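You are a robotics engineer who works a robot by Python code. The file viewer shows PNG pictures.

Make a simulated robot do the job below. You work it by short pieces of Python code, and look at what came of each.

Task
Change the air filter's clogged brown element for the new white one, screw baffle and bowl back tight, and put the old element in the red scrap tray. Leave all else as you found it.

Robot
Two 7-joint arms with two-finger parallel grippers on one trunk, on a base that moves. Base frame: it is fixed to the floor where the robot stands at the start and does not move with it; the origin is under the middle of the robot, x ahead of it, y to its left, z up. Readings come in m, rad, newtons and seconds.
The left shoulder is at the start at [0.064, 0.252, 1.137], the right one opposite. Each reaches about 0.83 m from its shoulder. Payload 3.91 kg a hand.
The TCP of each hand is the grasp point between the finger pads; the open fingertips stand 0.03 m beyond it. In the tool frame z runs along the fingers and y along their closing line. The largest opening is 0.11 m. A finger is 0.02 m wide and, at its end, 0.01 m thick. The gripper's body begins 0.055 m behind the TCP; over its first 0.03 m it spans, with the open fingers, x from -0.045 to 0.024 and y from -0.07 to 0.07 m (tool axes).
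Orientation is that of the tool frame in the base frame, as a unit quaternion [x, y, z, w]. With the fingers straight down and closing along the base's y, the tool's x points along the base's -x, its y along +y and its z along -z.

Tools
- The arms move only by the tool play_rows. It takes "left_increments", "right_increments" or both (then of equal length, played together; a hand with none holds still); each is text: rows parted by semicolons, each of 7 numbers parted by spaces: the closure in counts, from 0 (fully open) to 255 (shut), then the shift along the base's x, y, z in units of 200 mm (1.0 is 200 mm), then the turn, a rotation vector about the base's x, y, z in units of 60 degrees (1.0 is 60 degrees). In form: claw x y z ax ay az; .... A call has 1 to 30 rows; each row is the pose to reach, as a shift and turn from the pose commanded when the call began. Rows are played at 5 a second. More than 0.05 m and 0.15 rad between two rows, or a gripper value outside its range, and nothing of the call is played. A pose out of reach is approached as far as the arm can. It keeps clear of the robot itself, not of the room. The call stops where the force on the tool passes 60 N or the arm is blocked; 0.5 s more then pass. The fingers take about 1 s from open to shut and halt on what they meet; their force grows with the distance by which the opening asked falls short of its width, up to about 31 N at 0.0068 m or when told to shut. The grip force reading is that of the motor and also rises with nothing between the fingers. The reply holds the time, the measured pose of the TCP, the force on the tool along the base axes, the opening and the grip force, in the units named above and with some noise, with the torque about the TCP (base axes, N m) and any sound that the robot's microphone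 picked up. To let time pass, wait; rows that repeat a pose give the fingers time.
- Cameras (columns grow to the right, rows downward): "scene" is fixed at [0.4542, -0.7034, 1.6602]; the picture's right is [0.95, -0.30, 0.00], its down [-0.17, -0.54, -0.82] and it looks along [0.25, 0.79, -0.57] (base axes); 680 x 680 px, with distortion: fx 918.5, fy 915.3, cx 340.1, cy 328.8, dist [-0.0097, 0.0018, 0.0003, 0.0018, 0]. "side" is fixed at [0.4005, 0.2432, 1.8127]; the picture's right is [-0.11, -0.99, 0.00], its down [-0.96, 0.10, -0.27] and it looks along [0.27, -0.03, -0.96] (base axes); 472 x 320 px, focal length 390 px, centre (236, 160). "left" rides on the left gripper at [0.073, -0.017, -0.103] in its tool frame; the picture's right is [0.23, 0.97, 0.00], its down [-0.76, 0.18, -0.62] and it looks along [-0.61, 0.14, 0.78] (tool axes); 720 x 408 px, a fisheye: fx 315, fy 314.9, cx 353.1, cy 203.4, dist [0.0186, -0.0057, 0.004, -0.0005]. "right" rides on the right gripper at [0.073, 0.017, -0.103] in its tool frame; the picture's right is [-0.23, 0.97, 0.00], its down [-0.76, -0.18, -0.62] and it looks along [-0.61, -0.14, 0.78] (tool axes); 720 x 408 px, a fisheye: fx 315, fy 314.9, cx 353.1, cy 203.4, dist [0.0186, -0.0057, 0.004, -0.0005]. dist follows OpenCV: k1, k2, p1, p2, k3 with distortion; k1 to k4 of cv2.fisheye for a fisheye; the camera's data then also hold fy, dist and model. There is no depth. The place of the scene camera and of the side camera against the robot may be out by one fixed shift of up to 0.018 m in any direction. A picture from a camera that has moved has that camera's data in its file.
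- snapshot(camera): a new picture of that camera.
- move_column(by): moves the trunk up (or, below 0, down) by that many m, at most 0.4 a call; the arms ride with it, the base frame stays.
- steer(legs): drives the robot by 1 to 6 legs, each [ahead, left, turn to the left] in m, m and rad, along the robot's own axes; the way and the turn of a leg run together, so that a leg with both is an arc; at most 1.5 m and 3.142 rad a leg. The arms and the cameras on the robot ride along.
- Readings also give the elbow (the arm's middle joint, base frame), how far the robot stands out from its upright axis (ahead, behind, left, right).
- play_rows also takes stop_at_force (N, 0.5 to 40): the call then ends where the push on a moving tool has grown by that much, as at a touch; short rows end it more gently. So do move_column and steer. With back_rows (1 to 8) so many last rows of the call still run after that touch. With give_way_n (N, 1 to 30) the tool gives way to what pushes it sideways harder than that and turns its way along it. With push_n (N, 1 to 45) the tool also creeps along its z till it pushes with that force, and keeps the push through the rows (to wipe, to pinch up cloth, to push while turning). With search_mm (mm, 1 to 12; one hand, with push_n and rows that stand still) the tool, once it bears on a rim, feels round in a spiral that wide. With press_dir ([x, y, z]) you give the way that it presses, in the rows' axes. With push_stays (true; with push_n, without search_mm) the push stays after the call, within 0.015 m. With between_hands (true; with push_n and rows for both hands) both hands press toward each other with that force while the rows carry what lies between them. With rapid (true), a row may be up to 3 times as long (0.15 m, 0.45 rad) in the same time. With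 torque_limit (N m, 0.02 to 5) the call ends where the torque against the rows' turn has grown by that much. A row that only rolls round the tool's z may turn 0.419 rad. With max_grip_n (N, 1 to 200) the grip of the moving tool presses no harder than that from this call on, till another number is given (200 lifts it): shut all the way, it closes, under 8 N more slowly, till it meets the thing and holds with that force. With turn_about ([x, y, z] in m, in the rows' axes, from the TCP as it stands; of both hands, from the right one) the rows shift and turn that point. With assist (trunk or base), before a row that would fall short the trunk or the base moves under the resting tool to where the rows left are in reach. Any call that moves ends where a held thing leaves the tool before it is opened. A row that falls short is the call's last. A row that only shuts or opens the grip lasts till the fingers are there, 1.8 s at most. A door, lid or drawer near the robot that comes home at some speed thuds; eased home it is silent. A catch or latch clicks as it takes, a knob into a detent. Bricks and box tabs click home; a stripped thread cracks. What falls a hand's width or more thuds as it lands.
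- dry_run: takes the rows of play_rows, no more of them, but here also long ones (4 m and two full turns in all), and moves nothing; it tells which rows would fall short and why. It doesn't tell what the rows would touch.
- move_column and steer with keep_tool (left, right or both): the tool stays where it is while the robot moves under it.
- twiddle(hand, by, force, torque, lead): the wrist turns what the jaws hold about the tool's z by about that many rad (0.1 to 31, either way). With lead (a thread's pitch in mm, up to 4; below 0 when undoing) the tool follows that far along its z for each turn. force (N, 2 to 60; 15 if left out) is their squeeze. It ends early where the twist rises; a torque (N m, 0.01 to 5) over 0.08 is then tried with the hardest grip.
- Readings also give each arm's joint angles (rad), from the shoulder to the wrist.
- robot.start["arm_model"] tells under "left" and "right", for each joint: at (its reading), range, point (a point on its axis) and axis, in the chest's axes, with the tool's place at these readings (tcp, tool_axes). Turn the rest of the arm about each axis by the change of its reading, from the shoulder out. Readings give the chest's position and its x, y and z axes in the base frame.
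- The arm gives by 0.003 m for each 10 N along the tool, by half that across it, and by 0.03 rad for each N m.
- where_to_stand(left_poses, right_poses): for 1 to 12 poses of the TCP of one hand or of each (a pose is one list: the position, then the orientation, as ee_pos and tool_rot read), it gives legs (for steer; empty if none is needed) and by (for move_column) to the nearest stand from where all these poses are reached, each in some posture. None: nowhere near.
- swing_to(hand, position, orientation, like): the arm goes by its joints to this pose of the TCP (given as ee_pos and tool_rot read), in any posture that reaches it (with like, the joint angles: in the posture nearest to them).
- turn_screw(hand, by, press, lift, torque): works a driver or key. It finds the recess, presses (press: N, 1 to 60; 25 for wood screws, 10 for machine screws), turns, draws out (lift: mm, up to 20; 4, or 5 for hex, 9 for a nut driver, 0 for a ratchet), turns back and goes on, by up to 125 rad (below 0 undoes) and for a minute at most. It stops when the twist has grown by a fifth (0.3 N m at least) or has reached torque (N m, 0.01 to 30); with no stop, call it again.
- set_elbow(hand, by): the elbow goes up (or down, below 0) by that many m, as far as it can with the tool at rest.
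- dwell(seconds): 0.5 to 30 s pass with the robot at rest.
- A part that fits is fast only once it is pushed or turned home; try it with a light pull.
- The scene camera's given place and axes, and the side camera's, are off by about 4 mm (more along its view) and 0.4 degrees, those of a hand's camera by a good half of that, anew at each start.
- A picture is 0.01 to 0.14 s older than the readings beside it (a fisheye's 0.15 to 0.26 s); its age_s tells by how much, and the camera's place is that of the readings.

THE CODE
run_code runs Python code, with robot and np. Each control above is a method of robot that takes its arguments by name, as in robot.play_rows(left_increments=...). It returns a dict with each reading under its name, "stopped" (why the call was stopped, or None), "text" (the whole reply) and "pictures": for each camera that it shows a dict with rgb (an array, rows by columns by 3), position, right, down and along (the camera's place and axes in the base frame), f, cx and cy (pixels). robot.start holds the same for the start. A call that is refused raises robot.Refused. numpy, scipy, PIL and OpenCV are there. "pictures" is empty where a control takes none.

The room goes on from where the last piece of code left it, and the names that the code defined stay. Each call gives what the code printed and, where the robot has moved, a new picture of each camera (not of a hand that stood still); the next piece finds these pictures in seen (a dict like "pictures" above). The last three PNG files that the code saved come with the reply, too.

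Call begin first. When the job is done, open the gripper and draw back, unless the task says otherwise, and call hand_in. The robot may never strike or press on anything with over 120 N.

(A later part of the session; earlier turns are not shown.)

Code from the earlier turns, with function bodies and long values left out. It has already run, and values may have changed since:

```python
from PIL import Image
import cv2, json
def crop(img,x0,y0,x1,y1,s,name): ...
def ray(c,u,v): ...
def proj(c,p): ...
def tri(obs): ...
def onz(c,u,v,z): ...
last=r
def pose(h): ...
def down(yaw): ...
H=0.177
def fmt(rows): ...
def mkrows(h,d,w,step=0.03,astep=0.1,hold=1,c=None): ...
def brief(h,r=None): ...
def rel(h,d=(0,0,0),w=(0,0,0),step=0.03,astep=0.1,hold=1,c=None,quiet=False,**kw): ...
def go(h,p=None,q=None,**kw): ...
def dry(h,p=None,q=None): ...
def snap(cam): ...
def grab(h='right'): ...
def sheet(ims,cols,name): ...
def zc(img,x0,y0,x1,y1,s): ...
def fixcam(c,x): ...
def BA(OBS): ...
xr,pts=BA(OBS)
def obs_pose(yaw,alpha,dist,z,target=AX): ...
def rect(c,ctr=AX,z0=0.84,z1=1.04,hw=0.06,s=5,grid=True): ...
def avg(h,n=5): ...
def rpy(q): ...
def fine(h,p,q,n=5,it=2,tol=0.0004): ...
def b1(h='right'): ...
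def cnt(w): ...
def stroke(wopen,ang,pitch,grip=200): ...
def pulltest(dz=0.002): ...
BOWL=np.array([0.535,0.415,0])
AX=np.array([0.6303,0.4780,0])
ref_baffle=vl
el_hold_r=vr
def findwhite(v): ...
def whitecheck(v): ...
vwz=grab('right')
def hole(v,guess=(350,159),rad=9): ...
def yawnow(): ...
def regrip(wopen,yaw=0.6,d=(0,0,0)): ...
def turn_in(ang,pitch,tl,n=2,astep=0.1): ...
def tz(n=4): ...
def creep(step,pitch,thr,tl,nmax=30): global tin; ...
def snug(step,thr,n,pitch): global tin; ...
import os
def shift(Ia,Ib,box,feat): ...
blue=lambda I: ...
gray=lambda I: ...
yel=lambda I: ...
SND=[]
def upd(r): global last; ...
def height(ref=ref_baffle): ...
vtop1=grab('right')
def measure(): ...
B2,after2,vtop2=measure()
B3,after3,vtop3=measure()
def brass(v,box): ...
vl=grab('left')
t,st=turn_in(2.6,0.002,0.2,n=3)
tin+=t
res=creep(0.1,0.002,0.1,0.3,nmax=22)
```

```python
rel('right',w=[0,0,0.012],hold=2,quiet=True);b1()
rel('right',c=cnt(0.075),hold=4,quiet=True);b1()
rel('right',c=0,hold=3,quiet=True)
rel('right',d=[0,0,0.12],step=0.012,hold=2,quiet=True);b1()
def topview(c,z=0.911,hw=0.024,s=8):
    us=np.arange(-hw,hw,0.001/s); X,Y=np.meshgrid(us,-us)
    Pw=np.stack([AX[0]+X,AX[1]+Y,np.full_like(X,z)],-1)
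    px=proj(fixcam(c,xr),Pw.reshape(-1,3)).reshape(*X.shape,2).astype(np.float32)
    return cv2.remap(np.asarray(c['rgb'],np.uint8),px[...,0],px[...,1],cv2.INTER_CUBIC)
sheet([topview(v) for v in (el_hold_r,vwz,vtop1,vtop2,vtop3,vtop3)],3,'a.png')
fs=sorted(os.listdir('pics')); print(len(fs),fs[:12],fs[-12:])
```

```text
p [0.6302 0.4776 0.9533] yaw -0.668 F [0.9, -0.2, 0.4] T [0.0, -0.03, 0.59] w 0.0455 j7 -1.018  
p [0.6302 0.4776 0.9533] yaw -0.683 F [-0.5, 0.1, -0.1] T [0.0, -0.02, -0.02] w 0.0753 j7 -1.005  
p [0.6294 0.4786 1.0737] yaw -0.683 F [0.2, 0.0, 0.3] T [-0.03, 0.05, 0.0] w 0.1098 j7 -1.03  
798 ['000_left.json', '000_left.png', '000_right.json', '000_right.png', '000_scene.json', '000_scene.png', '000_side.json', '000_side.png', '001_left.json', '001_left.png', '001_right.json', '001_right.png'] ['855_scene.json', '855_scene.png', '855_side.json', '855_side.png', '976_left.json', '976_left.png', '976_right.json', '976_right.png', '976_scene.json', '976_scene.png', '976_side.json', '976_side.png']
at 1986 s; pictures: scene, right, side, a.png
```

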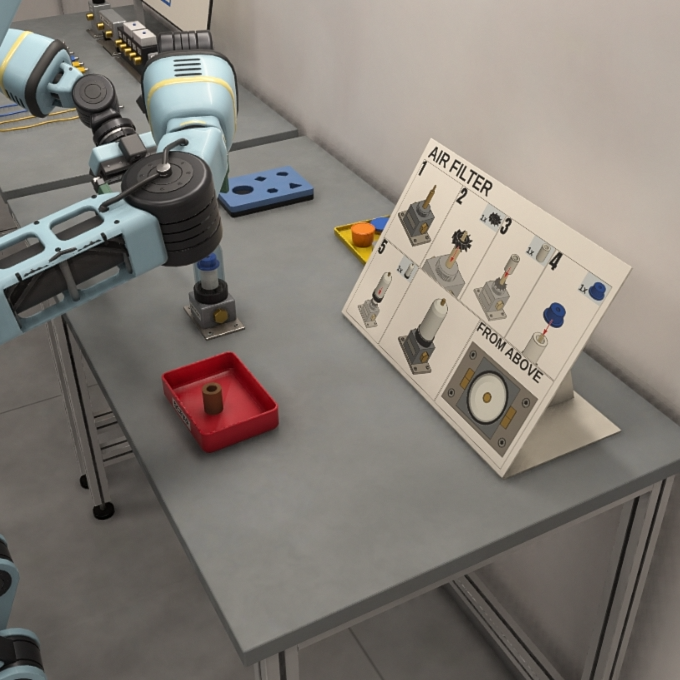

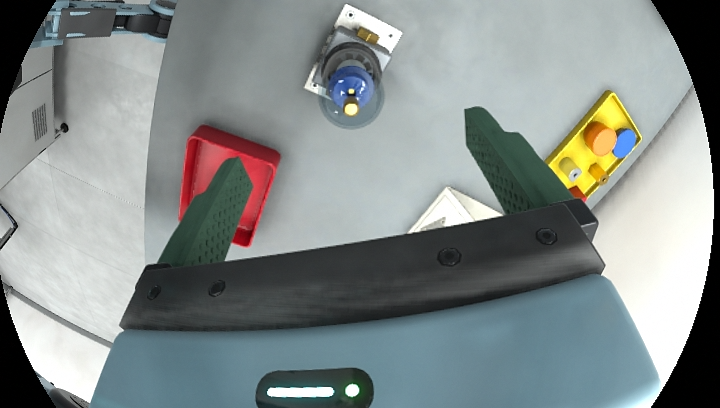

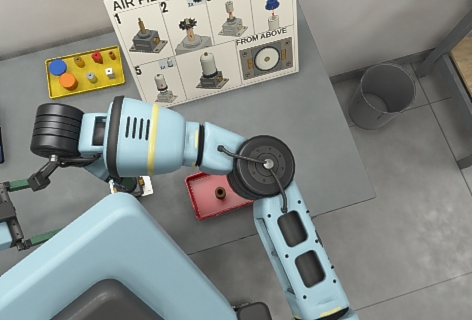

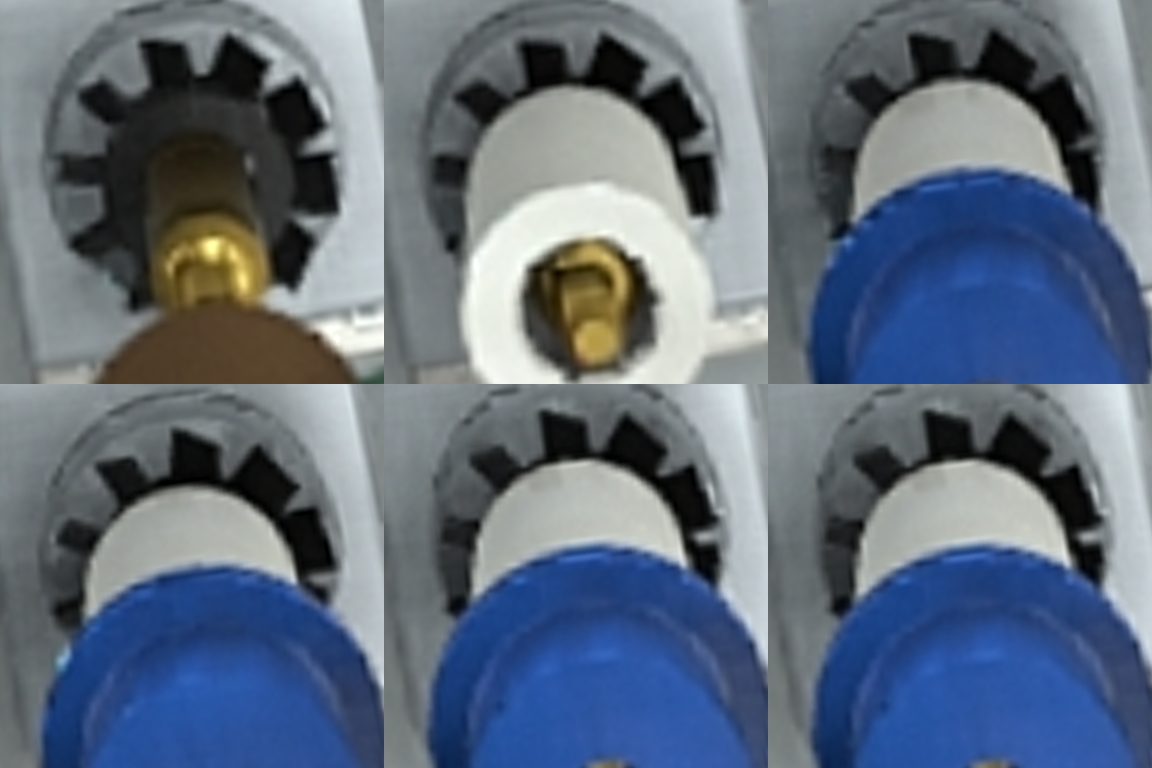

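```python
import glob,re
items=[]
for f in glob.glob('pics/*_right.json'):
    n=int(os.path.basename(f).split('_')[0]); c=json.load(open(f)); c['rgb']=np.array(Image.open(f[:-5]+'.png').convert('RGB')); items.append((n,c))
items.sort(key=lambda a:a[0])
def phase(c):
    c=fixcam({k:(np.array(v) if isinstance(v,list) else v) for k,v in c.items()},xr)
    d=np.array(c['position'])-AX; az=np.arctan2(d[1],d[0])
    a=az+np.linspace(-0.9425,0.9425,180,endpoint=False)
    g=np.asarray(c['rgb']).astype(np.float32).mean(2); S=0
    for r_ in (0.015,0.016,0.017):
        px=proj(c,np.stack([AX[0]+r_*np.cos(a),AX[1]+r_*np.sin(a),0*a+0.909],1)).astype(np.float32)
        v=cv2.remap(g,px[None,:,0],px[None,:,1],cv2.INTER_LINEAR)[0]; v=(v.mean()-v)/v.mean()
        S=S+np.mean(v*np.exp(1j*10*a))
    return np.angle(S)/10%0.6283,abs(S)/3,az
for n,c in items:
    p=np.array(c['position'])
    if abs(np.hypot(*(p-AX)[:2])-0.075)<0.006 and 1.08<p[2]<1.135:
        ph,amp,az=phase(c)
        if amp>0.12: print(n,'camz %.3f'%p[2],'hand yaw %.2f'%((az-np.pi+0.229+np.pi)%(2*np.pi)-np.pi),'ring %.3f'%ph,'amp %.2f'%amp)
for nm,v in (('vtop1',vtop1),('vtop2',vtop2),('vtop3',vtop3)): print(nm,phase(v))
```

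```text
199 camz 1.089 hand yaw -1.23 ring 0.436 amp 0.39
200 camz 1.089 hand yaw -1.23 ring 0.436 amp 0.40
216 camz 1.085 hand yaw -1.97 ring 0.503 amp 0.34
225 camz 1.085 hand yaw 0.59 ring 0.020 amp 0.26
287 camz 1.091 hand yaw 0.59 ring 0.014 amp 0.30
296 camz 1.125 hand yaw -1.24 ring 0.573 amp 0.45
297 camz 1.125 hand yaw -1.24 ring 0.573 amp 0.46
310 camz 1.122 hand yaw -1.24 ring 0.578 amp 0.47
329 camz 1.129 hand yaw -1.23 ring 0.534 amp 0.41
330 camz 1.129 hand yaw -1.23 ring 0.534 amp 0.41
383 camz 1.116 hand yaw -1.26 ring 0.515 amp 0.30
384 camz 1.116 hand yaw -1.26 ring 0.514 amp 0.32
390 camz 1.098 hand yaw -1.24 ring 0.566 amp 0.41
395 camz 1.085 hand yaw -1.25 ring 0.507 amp 0.30
410 camz 1.125 hand yaw -1.22 ring 0.587 amp 0.42
438 camz 1.101 hand yaw 0.58 ring 0.001 amp 0.22
439 camz 1.101 hand yaw 0.58 ring 0.006 amp 0.20
444 camz 1.090 hand yaw 0.59 ring 0.043 amp 0.24
453 camz 1.090 hand yaw -2.45 ring 0.465 amp 0.37
457 camz 1.089 hand yaw -2.44 ring 0.457 amp 0.33
490 camz 1.088 hand yaw -2.43 ring 0.463 amp 0.32
593 camz 1.089 hand yaw -0.62 ring 0.402 amp 0.34
674 camz 1.086 hand yaw -0.71 ring 0.315 amp 0.26
855 camz 1.086 hand yaw -1.60 ring 0.193 amp 0.32
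976 camz 1.086 hand yaw -2.06 ring 0.019 amp 0.37
1125 camz 1.087 hand yaw -2.61 ring 0.505 amp 0.30
1396 camz 1.087 hand yaw -1.23 ring 0.517 amp 0.29
1397 camz 1.087 hand yaw -1.23 ring 0.518 amp 0.30
1458 camz 1.087 hand yaw -2.52 ring 0.482 amp 0.24
1680 camz 1.087 hand yaw -0.34 ring 0.299 amp 0.34
1692 camz 1.090 hand yaw -1.23 ring 0.317 amp 0.38
1701 camz 1.090 hand yaw -1.22 ring 0.322 amp 0.38
1969 camz 1.086 hand yaw -2.29 ring 0.473 amp 0.44
2037 camz 1.091 hand yaw -1.24 ring 0.382 amp 0.33
2046 camz 1.091 hand yaw -1.24 ring 0.382 amp 0.36
vtop1 (np.float64(0.5173123963695068), np.float64(0.28609858100145497), np.float64(1.6840859664317271))
vtop2 (np.float64(0.31666018008878893), np.float64(0.38360608347709424), np.float64(1.6875676188088542))
vtop3 (np.float64(0.38221039507437543), np.float64(0.3278988718412777), np.float64(1.674431699089398))
at 1986 s; pictures: none, as the robot has not moved
```

```python
L=[]
for f in glob.glob('pics/*_left.json'):
    n=int(os.path.basename(f).split('_')[0]); c=json.load(open(f)); c={k:(np.array(v) if isinstance(v,list) else v) for k,v in c.items()}
    c['rgb']=np.array(Image.open(f[:-5]+'.png').convert('RGB'))
    if np.linalg.norm(c['position']-ref_baffle['position'])<0.01: L.append((n,c))
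L.sort(key=lambda a:a[0])
print([n for n,c in L])
th=[]
for n,c in L:
    im=rect(c,hw=0.03,z0=0.9,z1=0.985,s=2,grid=False).copy(); cv2.putText(im,str(n),(2,14),cv2.FONT_HERSHEY_SIMPLEX,0.5,(255,255,0),1); th.append(im)
sheet(th,11,'a.png')
```

```text
[50, 51, 89, 90, 105, 118, 127, 144, 145, 174, 175, 181, 182, 187, 188, 193, 197, 200, 215, 216, 225, 249, 250, 286, 287, 291, 294, 297, 303, 313, 316, 322, 327, 330, 336, 343, 347, 356, 361, 372, 381, 384, 388, 393, 398, 401, 405, 406, 415, 419, 431, 436, 439, 443, 444, 452, 453, 457, 489, 490, 593, 674, 855, 976, 1125, 1130, 1135, 1140, 1150, 1153, 1157, 1160, 1161, 1172, 1173, 1197, 1198, 1265, 1269, 1271, 1273, 1275, 1276, 1337, 1365, 1376, 1377, 1388, 1390, 1392, 1394, 1397, 1458, 1680, 1684, 1686, 1688, 1690, 1694, 1696, 1698, 1700, 1701, 1969, 2029, 2031, 2033, 2035, 2039, 2041, 2043, 2045, 2046, 2055, 2059, 2068, 2071, 2072, 2076, 2077, 2106, 2232, 2237]
at 1986 s; pictures: none, as the robot has not moved
```

View /workdir/runs/start0/a.png

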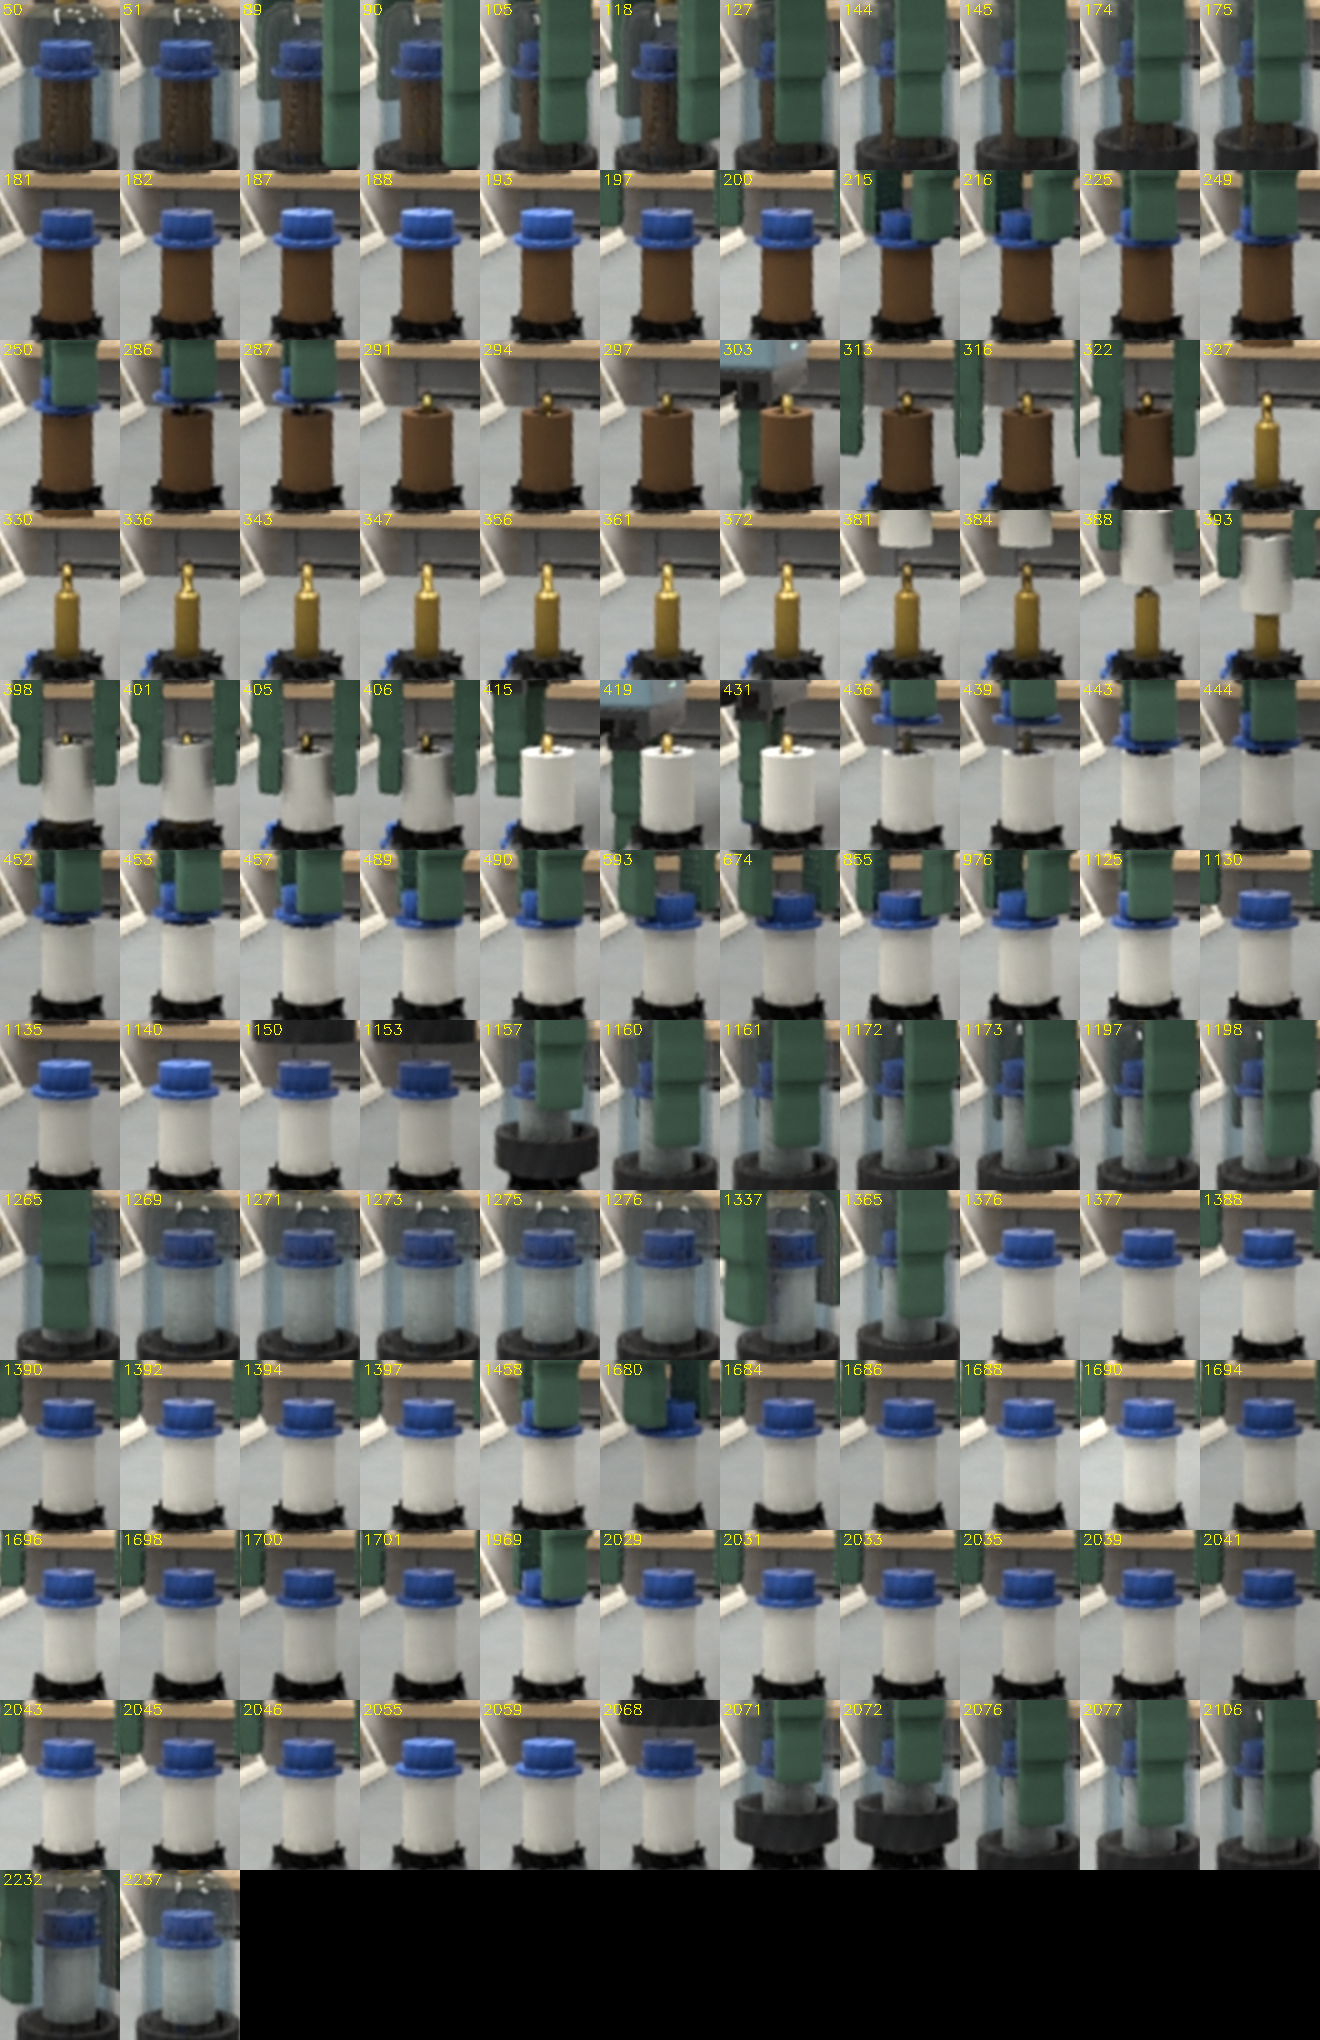

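```python
D=dict(L)
def mk(ns): return np.mean([rect(D[n],hw=0.04,z0=0.835,z1=0.975,s=7,grid=False).astype(float) for n in ns],0)
def cmp(name,a,b):
    A,B=mk(a),mk(b)
    ref=(shift(A,B,(130,690,330,930),yel)[0][1]+shift(A,B,(50,620,480,700),gray)[0][1])/2
    o=[shift(A,B,bx,f)[0][1]-ref for bx,f in (((190,45,420,110),gray),((190,45,420,110),blue),((175,140,215,205),blue),((400,140,440,205),blue),((215,140,400,190),gray))]
    print(name,'lower by mm',np.round(o,2),'mean %.2f'%np.mean(o))
cmp('first end a',[181,182],[1376,1377])
cmp('first end b',[187,188,193],[1135,1140])
cmp('first end c',[197,200],[1388,1390,1392,1394,1397])
cmp('first end d',[197,200],[1130])
cmp('loosened   ',[197,200],[1684,1686,1688,1694,1696,1698,1700])
cmp('final b    ',[187,188,193],[2055,2059])
cmp('final c    ',[197,200],[2029,2031,2033,2035,2039,2041,2043,2045])
cmp('final glass',[50,51],[2237])
cmp('control    ',[197,200],[181,182])
cmp('control    ',[197,200],[187,188,193])
```

```text
first end a lower by mm [-0.05 -0.1  -0.06  0.03 -0.1 ] mean -0.06
first end b lower by mm [-0.31 -0.41 -0.39 -0.18 -0.26] mean -0.31
first end c lower by mm [-0.05  0.28 -0.26  0.01 -0.15] mean -0.04
first end d lower by mm [-0.31 -0.15 -0.45 -0.21 -0.39] mean -0.30
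loosened    lower by mm [-0.17 -0.07 -0.38 -0.08 -0.31] mean -0.20
final b     lower by mm [-0.01 -0.15 -0.18  0.07  0.01] mean -0.05
final c     lower by mm [-0.02  0.1  -0.07 -0.04 -0.19] mean -0.04
final glass lower by mm [0.23 0.42 0.27 0.23 0.34] mean 0.30
control     lower by mm [ 0.13  0.58 -0.39 -0.05  0.07] mean 0.07
control     lower by mm [ 0.19 -0.73 -0.51 -0.4  -0.17] mean -0.32
at 1986 s; pictures: none, as the robot has not moved
```

```python
go('right',AX+[0,0,1.03],down(-1.4),astep=0.12,hold=2,c=cnt(0.075),quiet=True);b1()
go('right',[0.6303,0.478,0.954],down(-1.4),step=0.006,hold=3,quiet=True,stop_at_force=4);b1()
assert not last['stopped']
rel('right',c=cnt(0.055),hold=2,quiet=True)
rel('right',c=255,hold=5,max_grip_n=12,quiet=True);b1()
rel('right',c=255,hold=3,max_grip_n=200,quiet=True);b1()
y0=yawnow()
rel('right',w=[0,0,0.06],astep=0.02,hold=2,quiet=True);b1()
rel('right',d=[0,0,0.0006],w=[0,0,0.6-yawnow()],astep=0.08,hold=3,quiet=True);b1()
tot=yawnow()-y0
for s in range(4):
    assert stroke(0.057,3.4,0.002); tot+=3.4
assert stroke(0.057,19.3-tot,0.002)
free=pulltest(0.003); print(free)
if free:
    for dz in [0.004,0.035,0.05]:
        rel('right',d=[0,0,dz],step=0.004,hold=2,stop_at_force=4,quiet=True); b1()
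        if last['stopped']: break
print(SND)
```

```text
p [0.6301 0.4788 1.0301] yaw -1.399 F [0.3, -0.6, 0.5] T [-0.01, 0.02, 0.02] w 0.0752 j7 -0.298  
p [0.6309 0.478  0.9541] yaw -1.395 F [-0.6, 0.5, -0.2] T [0.0, 0.04, 0.0] w 0.0752 j7 -0.29  
p [0.6306 0.4779 0.9541] yaw -1.394 F [-0.3, -1.1, -0.2] T [-0.02, 0.03, 0.01] w 0.0448 j7 -0.29  
p [0.6306 0.4779 0.9541] yaw -1.395 F [1.1, 0.9, 0.5] T [0.02, -0.03, 0.26] w 0.0445 j7 -0.29  
p [0.6307 0.4779 0.9541] yaw -1.353 F [-3.7, -0.6, 0.2] T [-0.01, -0.03, -0.4] w 0.0445 j7 -0.333  
p [0.6314 0.4788 0.954 ] yaw 0.611 F [-1.2, 3.2, 0.1] T [-0.06, -0.01, -0.07] w 0.0445 j7 -2.306  
p [0.6315 0.4784 0.9546] yaw -2.788 F [-0.8, 2.9, 0.2] T [-0.03, 0.03, 0.0] w 0.0452 j7 1.094  
p [0.6296 0.4791 0.9548] yaw -1.089 F [-0.9, 4.6, 0.4] T [-0.1, 0.1, -0.05] w 0.0452 j7 -0.6  
p [0.6286 0.4773 0.9548] yaw 0.614 F [-3.8, 1.1, 0.2] T [-0.01, -0.06, -0.04] w 0.0451 j7 -2.3  
p [0.632  0.4782 0.9545] yaw -2.788 F [-0.7, 4.5, 0.2] T [-0.05, -0.01, 0.02] w 0.0448 j7 1.101  
p [0.6304 0.4781 0.9548] yaw -1.089 F [-2.3, 3.0, 0.5] T [0.0, -0.05, -0.07] w 0.0451 j7 -0.595  
p [0.6292 0.4777 0.955 ] yaw 0.616 F [-3.3, 0.8, 0.2] T [0.01, -0.07, 0.0] w 0.0451 j7 -2.3  
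p [0.6305 0.4781 0.9554] yaw -2.790 F [-1.6, 2.2, -0.3] T [0.18, -0.05, -0.07] w 0.0448 j7 1.098  
p [0.6305 0.4789 0.9571] yaw -1.087 F [-2.8, 3.6, -0.7] T [-0.06, 0.01, -0.01] w 0.0448 j7 -0.602  
p [0.6293 0.4774 0.958 ] yaw 0.609 F [-4.6, 1.3, -0.3] T [-0.02, -0.09, -0.05] w 0.0448 j7 -2.299  
p [0.6317 0.4784 0.9569] yaw -2.784 F [-1.2, 3.4, 0.0] T [-0.03, -0.05, -0.03] w 0.0455 j7 1.094  
p [0.6299 0.4781 0.9575] yaw -1.089 F [-3.2, 3.0, 0.4] T [-0.01, -0.06, -0.02] w 0.0455 j7 -0.6  
p [0.6293 0.4778 0.9565] yaw 0.611 F [-4.2, -0.5, 0.1] T [0.02, -0.04, -0.04] w 0.0455 j7 -2.302  
p [0.6307 0.4776 0.9575] yaw -3.082 F [1.2, 2.3, 0.1] T [0.21, -0.05, 0.04] w 0.0452 j7 1.389  
p [0.6308 0.479  0.9601] yaw -1.237 F [-3.4, 4.0, 0.1] T [-0.27, -0.18, 0.01] w 0.0452 j7 -0.456  
p [0.6316 0.4767 0.9601] yaw 0.614 F [-2.5, 1.3, 0.0] T [0.06, 0.14, 0.02] w 0.0452 j7 -2.304  
pull p [0.6312 0.4769 0.9621] yaw 0.611 F [-1.8, -0.9, 0.7] T [0.03, 0.12, -0.04] w 0.0452 j7 -2.302  
True
p [0.6309 0.4772 0.9666] yaw 0.611 F [0.1, 0.8, -1.5] T [-0.01, -0.02, 0.0] w 0.0452 j7 -2.302  
p [0.6319 0.4774 1.0016] yaw 0.611 F [-0.3, -0.6, 0.4] T [0.0, 0.0, -0.01] w 0.0452 j7 -2.306  
p [0.6318 0.4768 1.0531] yaw 0.611 F [-0.9, 0.4, -0.9] T [-0.02, -0.01, 0.03] w 0.0452 j7 -2.318  
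[]
at 2090 s; pictures: scene, right, side
```

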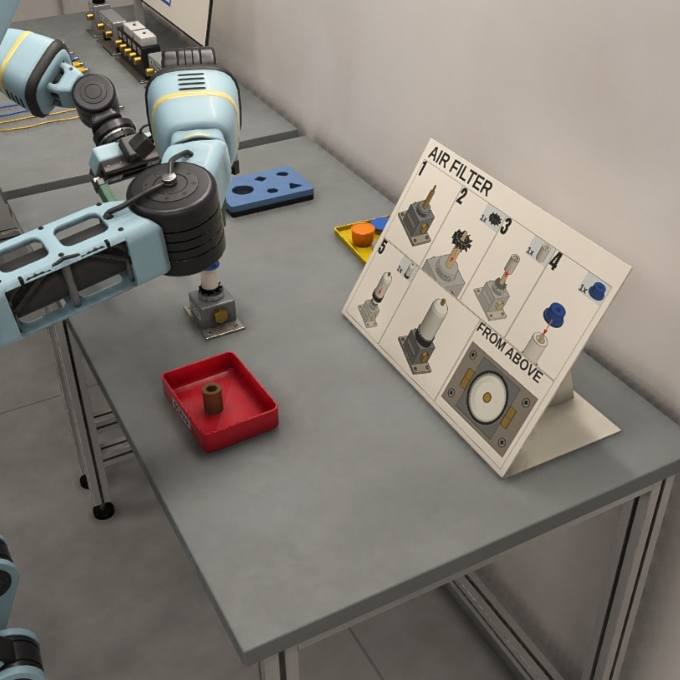

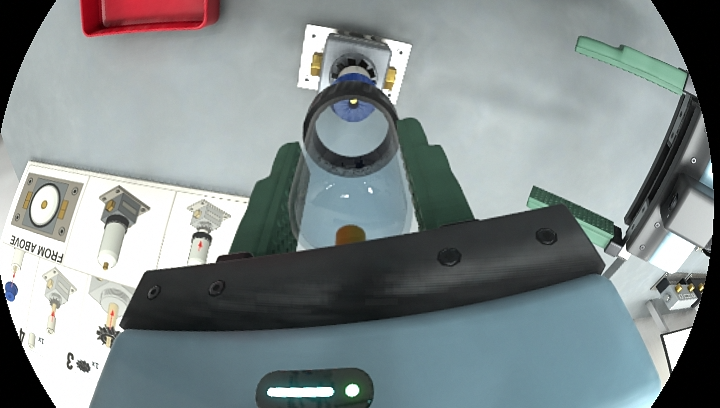

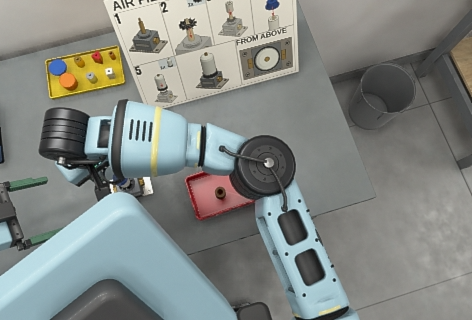

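```python
go('right',BOWL+[0,0,1.05],down(H),step=0.02,hold=1,quiet=True);b1()
go('right',BOWL+[0,0,0.925],down(H),step=0.015,hold=2,quiet=True);b1()
r=rel('right',d=[0,0,-0.024],step=0.001,hold=1,stop_at_force=3,quiet=True);b1()
assert r['stopped']
bowl_put=pose('right')
rel('right',c=cnt(0.07),hold=4,quiet=True); bowl_open=grab('right')
rel('right',d=[0,0,0.125],step=0.015,hold=1,quiet=True);b1()
go('right',AX+[0,0,1.035],down(-0.6),astep=0.12,hold=2,c=cnt(0.052),quiet=True);b1()
go('right',[0.6303,0.478,0.963],down(-0.6),step=0.005,hold=3,stop_at_force=4,quiet=True);b1()
assert not last['stopped']
rel('right',c=cnt(0.04),hold=2,quiet=True)
rel('right',c=255,hold=6,max_grip_n=10,quiet=True);b1()
rel('right',c=255,hold=3,max_grip_n=200,quiet=True);b1()
vl=grab('left');b1()
Image.fromarray(rect(vl,hw=0.04,z0=0.885,z1=0.985,s=8)).save('a.png')
```

```text
p [0.5347 0.4154 1.0479] yaw 0.178 F [0.0, 0.0, -0.1] T [0.01, 0.0, 0.04] w 0.0452 j7 -1.536  
p [0.5357 0.4155 0.9259] yaw 0.182 F [0.1, 0.7, -0.8] T [0.01, 0.01, -0.03] w 0.0452 j7 -1.531  
p [0.536  0.4151 0.9107] yaw 0.182 F [-0.4, 0.3, 1.3] T [-0.04, 0.09, -0.02] w 0.0452 j7 -1.532 stopped in row 18 (right hand): the force on the tool changed by as much as was asked; the commanded pose now lies on the row's line, as far along as the tool got 
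p [0.5355 0.4146 1.0348] yaw 0.182 F [0.2, -0.6, 0.3] T [-0.03, 0.01, -0.01] w 0.0702 j7 -1.531  
p [0.6286 0.4784 1.0352] yaw -0.609 F [-0.5, 0.1, 0.3] T [-0.01, 0.03, -0.01] w 0.0521 j7 -1.086  
p [0.6307 0.4783 0.9635] yaw -0.597 F [-0.3, -0.6, -0.1] T [-0.02, 0.01, 0.02] w 0.0521 j7 -1.096  
p [0.6299 0.4774 0.9644] yaw -0.599 F [0.0, -1.0, 2.4] T [0.01, 0.0, -0.04] w 0.0329 j7 -1.091  
p [0.6299 0.4774 0.9644] yaw -0.599 F [0.0, -0.4, -0.1] T [-0.03, 0.02, -0.05] w 0.0322 j7 -1.091  
p [0.6299 0.4774 0.9644] yaw -0.599 F [0.5, 0.1, -0.1] T [0.01, -0.02, -0.01] w 0.0322 j7 -1.091
at 2112 s; pictures: scene, right, side, a.png
```

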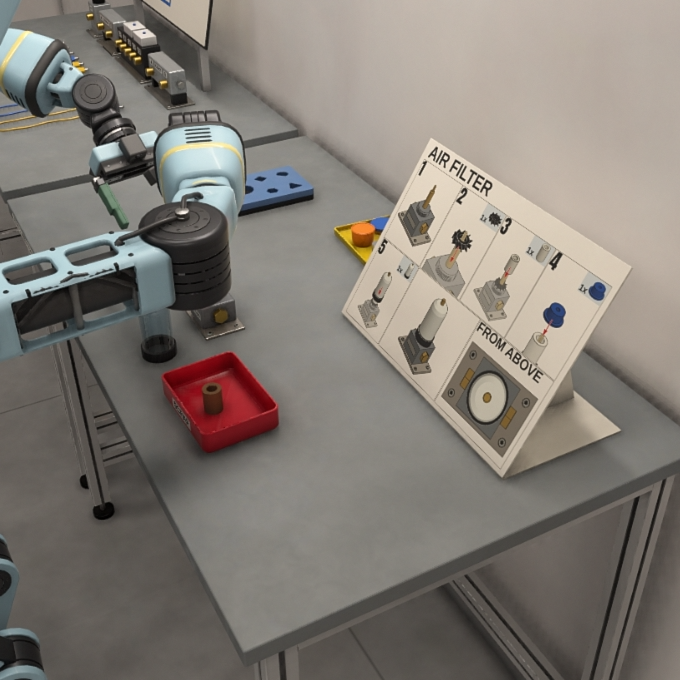

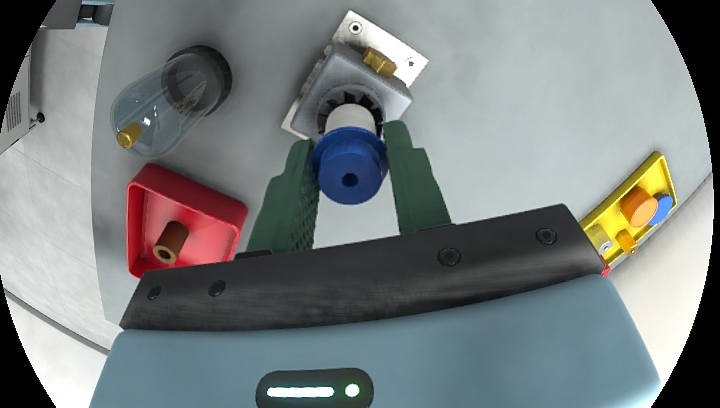

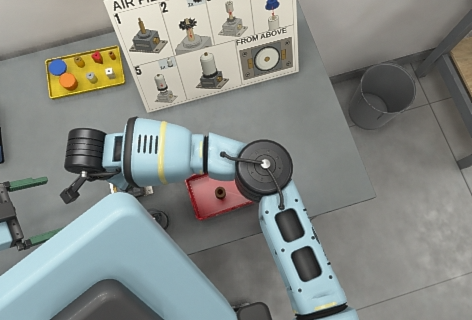

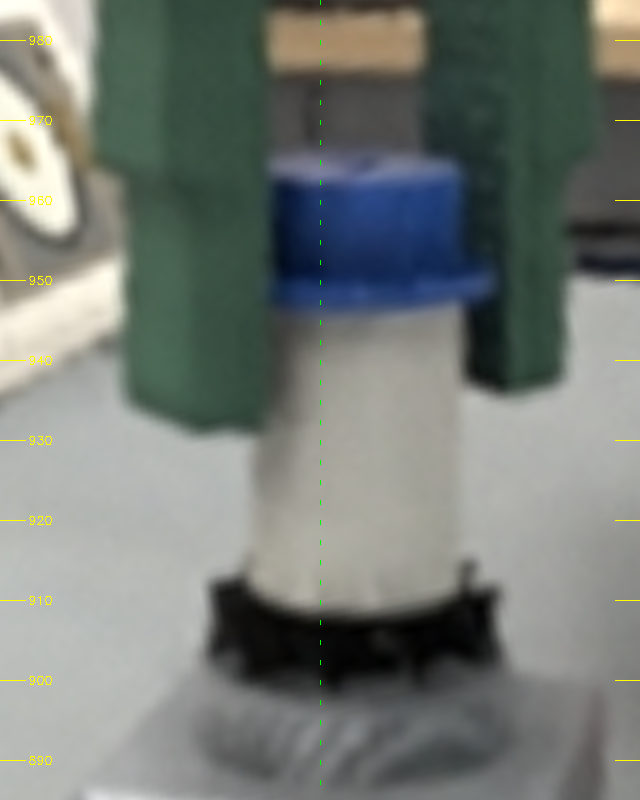

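```python
def ringstrip():
    cs=[snap('left') for i in range(2)]
    return np.mean([rect(c,hw=0.03,z0=0.884,z1=0.918,s=7,grid=False).astype(float) for c in cs],0)
R0=ringstrip()
def ringshift(Rn): 
    return shift(R0,Rn,(150,85,330,135),gray)[0][0]-shift(R0,Rn,(90,150,400,225),gray)[0][0]
y0=yawnow();log=[];strips=[R0]
for i in range(60):
    rel('right',d=[0,0,-0.001*0.01/6.283],w=[0,0,-0.01],hold=2,quiet=True)
    ts=[last['right_ft_torque'][2]]
    for k in range(3): upd(robot.dwell(seconds=0.5)); ts.append(last['right_ft_torque'][2])
    s=''
    if i%5==4:
        Rn=ringstrip(); strips.append(Rn); s='ring mm %.2f'%ringshift(Rn)
    print('%.3f'%(y0-yawnow()),ts,'%.3f'%np.mean(ts),last['right_grip_width'],s)
    if np.mean(ts)>0.28 or SND: break
Rn=ringstrip(); strips.append(Rn); print('ring',ringshift(Rn),SND)
sheet([s.astype(np.uint8) for s in strips],3,'a.png')
```

```text
0.010 [0.09, 0.05, -0.01, -0.01] 0.030 0.0321 
0.016 [0.1, 0.12, 0.01, -0.02] 0.053 0.0321 
0.029 [0.08, 0.06, 0.03, 0.0] 0.043 0.0322 
0.037 [0.12, 0.07, 0.05, -0.03] 0.052 0.0321 
0.046 [0.03, -0.05, -0.04, -0.04] -0.025 0.0319 ring mm 0.29
0.056 [0.02, 0.0, 0.0, -0.02] 0.000 0.0318 
0.069 [0.02, 0.02, -0.05, 0.02] 0.002 0.0316 
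0.076 [0.08, 0.04, -0.01, 0.03] 0.035 0.0315 
0.082 [0.08, 0.04, 0.07, 0.04] 0.058 0.0315 
0.090 [0.05, 0.11, 0.03, 0.11] 0.075 0.0315 ring mm 0.10
0.103 [0.23, 0.11, 0.11, 0.1] 0.138 0.0315 
0.114 [0.12, 0.11, 0.21, 0.15] 0.147 0.0315 
0.122 [0.16, 0.15, 0.12, 0.09] 0.130 0.0315 
0.128 [0.18, 0.13, 0.08, 0.09] 0.120 0.0315 
0.144 [0.2, 0.14, 0.11, 0.11] 0.140 0.0315 ring mm -0.01
0.148 [0.17, 0.14, 0.11, 0.13] 0.138 0.0315 
0.163 [0.21, 0.15, 0.1, 0.11] 0.142 0.0315 
0.171 [0.28, 0.15, 0.12, 0.11] 0.165 0.0315 
0.182 [0.12, 0.19, 0.19, 0.12] 0.155 0.0315 
0.196 [0.27, 0.15, 0.14, 0.16] 0.180 0.0315 ring mm 0.02
0.202 [0.2, 0.14, 0.14, 0.1] 0.145 0.0315 
0.213 [0.16, 0.11, 0.14, 0.13] 0.135 0.0315 
0.217 [0.17, 0.14, 0.14, 0.11] 0.140 0.0315 
0.231 [0.22, 0.14, 0.15, 0.11] 0.155 0.0315 
0.239 [0.23, 0.25, 0.12, 0.13] 0.182 0.0315 ring mm -0.11
0.252 [0.2, 0.18, 0.13, 0.13] 0.160 0.0315 
0.264 [0.34, 0.16, 0.14, 0.1] 0.185 0.0315 
0.270 [0.16, 0.2, 0.15, 0.08] 0.147 0.0315 
0.283 [0.16, 0.17, 0.1, 0.11] 0.135 0.0315 
0.288 [0.2, 0.1, 0.07, 0.15] 0.130 0.0315 ring mm -0.44
0.303 [0.27, 0.23, 0.14, 0.09] 0.182 0.0315 
0.312 [0.19, 0.17, 0.09, 0.13] 0.145 0.0315 
0.319 [0.2, 0.18, 0.18, 0.12] 0.170 0.0315 
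0.334 [0.24, 0.15, 0.12, 0.08] 0.147 0.0315 
0.337 [0.19, 0.13, 0.14, 0.13] 0.148 0.0315 ring mm -0.31
0.352 [0.26, 0.15, 0.14, 0.06] 0.153 0.0315 
0.361 [0.22, 0.2, 0.14, 0.1] 0.165 0.0315 
0.370 [0.28, 0.18, 0.12, 0.11] 0.173 0.0315 
0.382 [0.29, 0.17, 0.1, 0.06] 0.155 0.0315 
0.384 [0.19, 0.12, 0.16, 0.1] 0.142 0.0315 ring mm -0.56
0.400 [0.3, 0.2, 0.14, 0.13] 0.193 0.0315 
0.409 [0.24, 0.14, 0.09, 0.12] 0.147 0.0315 
0.419 [0.21, 0.13, 0.11, 0.11] 0.140 0.0315 
0.434 [0.24, 0.15, 0.17, 0.13] 0.173 0.0315 
0.441 [0.26, 0.19, 0.07, 0.09] 0.152 0.0315 ring mm -0.79
0.448 [0.22, 0.12, 0.06, 0.09] 0.122 0.0315 
0.461 [0.26, 0.23, 0.17, 0.09] 0.188 0.0315 
0.469 [0.24, 0.18, 0.13, 0.12] 0.168 0.0315 
0.479 [0.2, 0.2, 0.17, 0.08] 0.163 0.0315 
0.492 [0.32, 0.2, 0.16, 0.09] 0.193 0.0315 ring mm -0.77
0.499 [0.18, 0.22, 0.07, 0.1] 0.143 0.0315 
0.506 [0.16, 0.22, 0.09, 0.12] 0.147 0.0315 
0.521 [0.19, 0.15, 0.13, 0.11] 0.145 0.0315 
0.530 [0.24, 0.31, 0.17, 0.03] 0.188 0.0315 
0.537 [0.25, 0.2, 0.11, 0.02] 0.145 0.0315 ring mm -0.71
0.553 [0.2, 0.18, 0.13, 0.06] 0.143 0.0315 
0.559 [0.15, 0.15, 0.19, 0.03] 0.130 0.0315 
0.570 [0.19, 0.15, 0.09, 0.09] 0.130 0.0315 
0.576 [0.17, 0.16, 0.12, 0.13] 0.145 0.0315 
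0.590 [0.23, 0.22, 0.2, 0.08] 0.182 0.0316 ring mm -1.47
ring -1.4877111638912777 []
at 2246 s; pictures: scene, right, side, a.png
```

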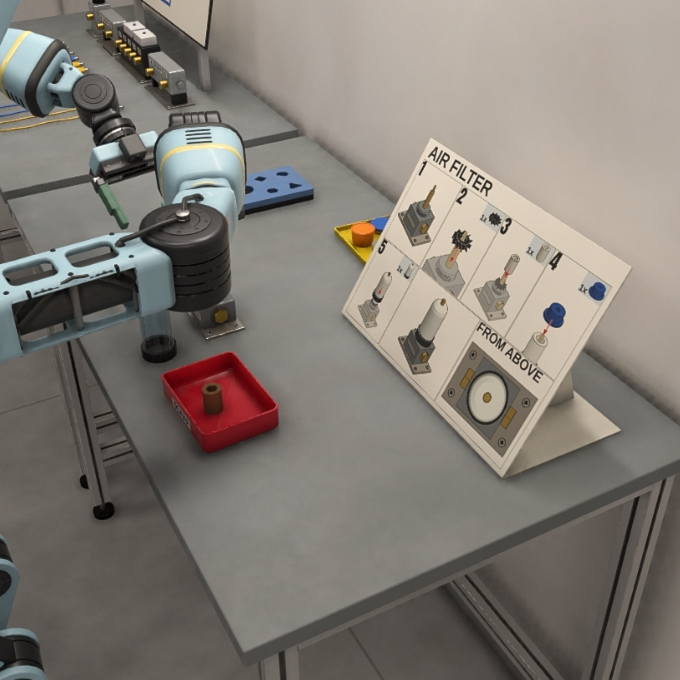

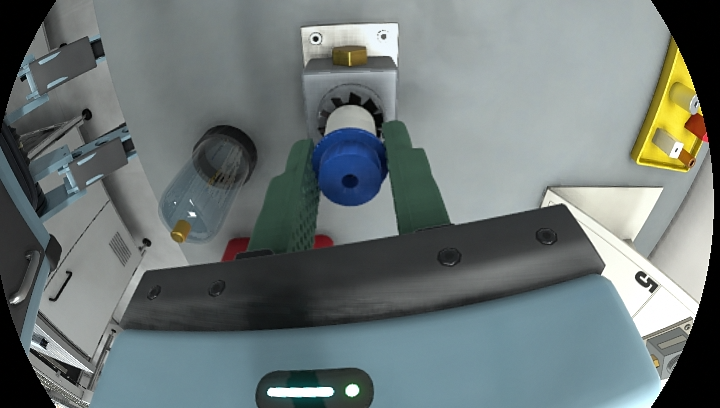

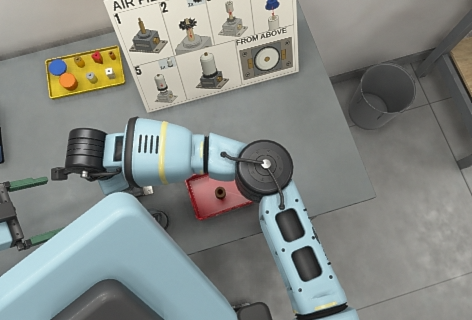

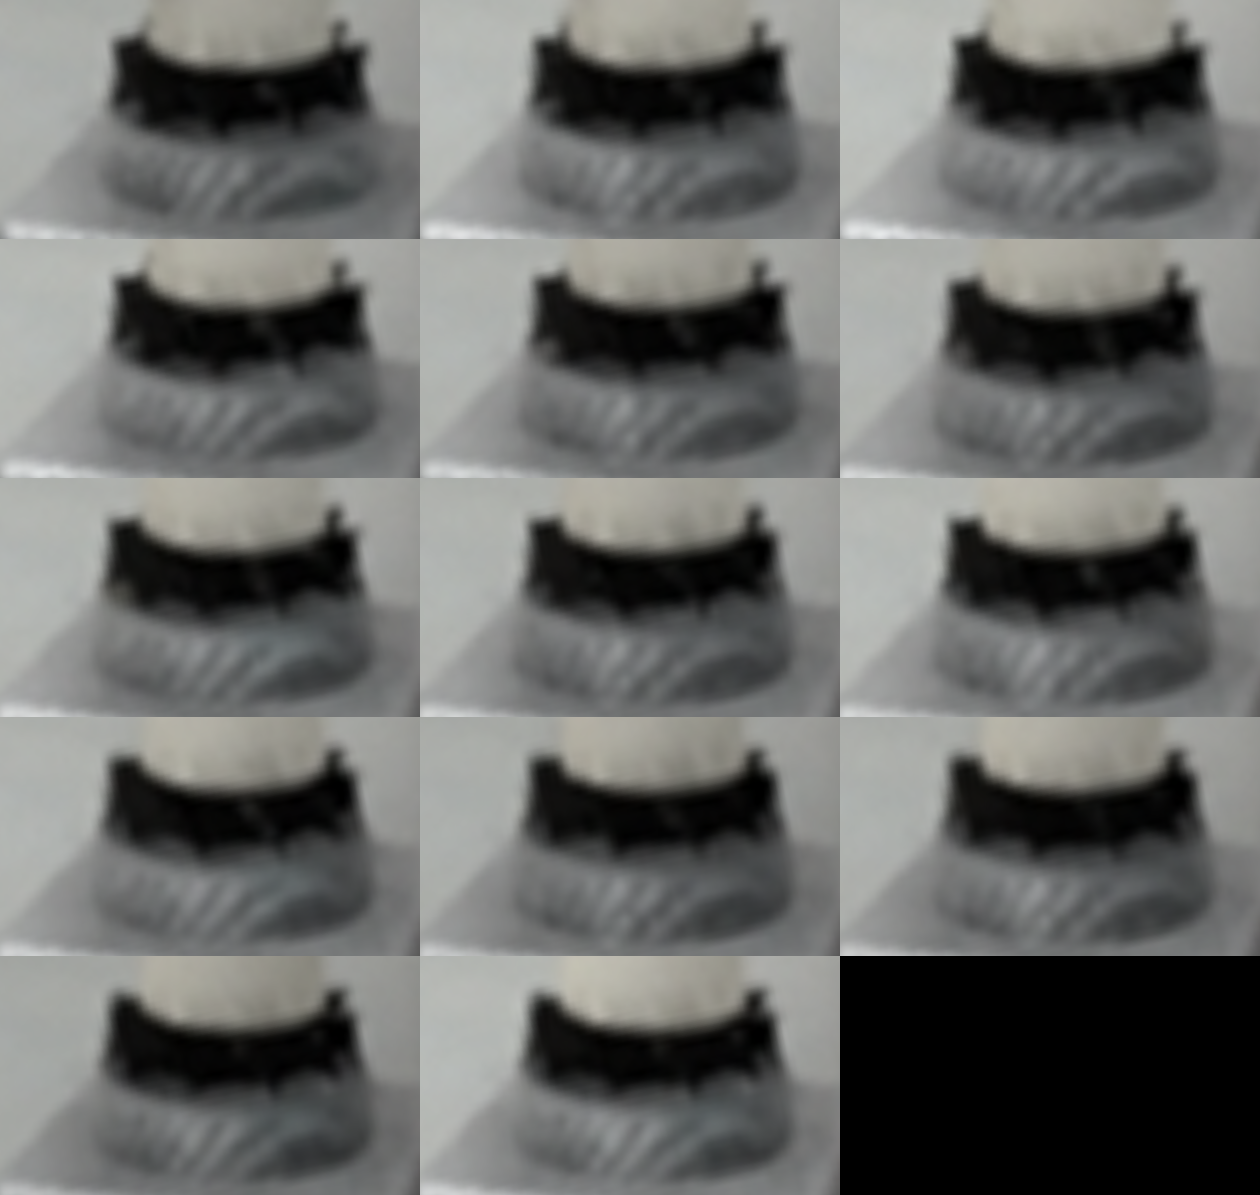

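```python
upd(robot.dwell(seconds=2))
rel('right',c=cnt(0.055),hold=4,quiet=True);b1()
rel('right',d=[0,0,0.075],step=0.01,hold=1,quiet=True);b1()
vl=grab('left');Image.fromarray(rect(vl,hw=0.04,z0=0.885,z1=0.985,s=7)).save('b.png')
BW=bowl_put[0]*[1,1,0]
go('right',BW+[0,0,1.03],down(0.18),step=0.02,astep=0.12,hold=3,quiet=True,c=cnt(0.07));b1()
vq=grab('right')
bt=brass(vq,(325,85,378,130)); print(bt)
assert bt and abs(bt[0]-350)<6 and abs(bt[1]-106)<7
go('right',BW+[0,0,0.97],down(0.18),step=0.008,hold=2,quiet=True,stop_at_force=3);b1()
go('right',BW+[0,0,0.911],down(0.18),step=0.005,hold=3,quiet=True,stop_at_force=3);b1()
vq2=grab('right')
print(brass(bowl_open,(320,205,380,245)),brass(vq2,(320,205,380,245)))
sheet([zc(v['rgb'],275,65,425,260,4) for v in (bowl_open,vq2)],2,'a.png')
```

```text
p [0.6313 0.4784 0.9629] yaw -1.189 F [0.3, -0.3, 0.1] T [0.04, -0.02, 0.01] w 0.0555 j7 -0.497  
p [0.631  0.4787 1.0389] yaw -1.189 F [0.1, 0.5, 0.1] T [0.0, 0.0, -0.01] w 0.0555 j7 -0.51  
p [0.5356 0.4143 1.0303] yaw 0.176 F [0.1, -0.3, 0.4] T [-0.01, 0.01, 0.0] w 0.0707 j7 -1.525  
(np.float64(352.2051282051282), np.float64(106.7948717948718), 156, np.int64(99))
p [0.5371 0.4155 0.9693] yaw 0.182 F [0.4, 0.7, 0.3] T [0.0, 0.02, -0.04] w 0.0707 j7 -1.534  
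p [0.5364 0.4139 0.911 ] yaw 0.182 F [0.8, -0.1, 0.7] T [0.02, 0.01, 0.01] w 0.0707 j7 -1.538  
(np.float64(349.840625), np.float64(234.86875), 320, np.int64(227)) (np.float64(349.80748663101605), np.float64(233.7807486631016), 374, np.int64(225))
at 2263 s; pictures: scene, right, side, b.png, a.png
```

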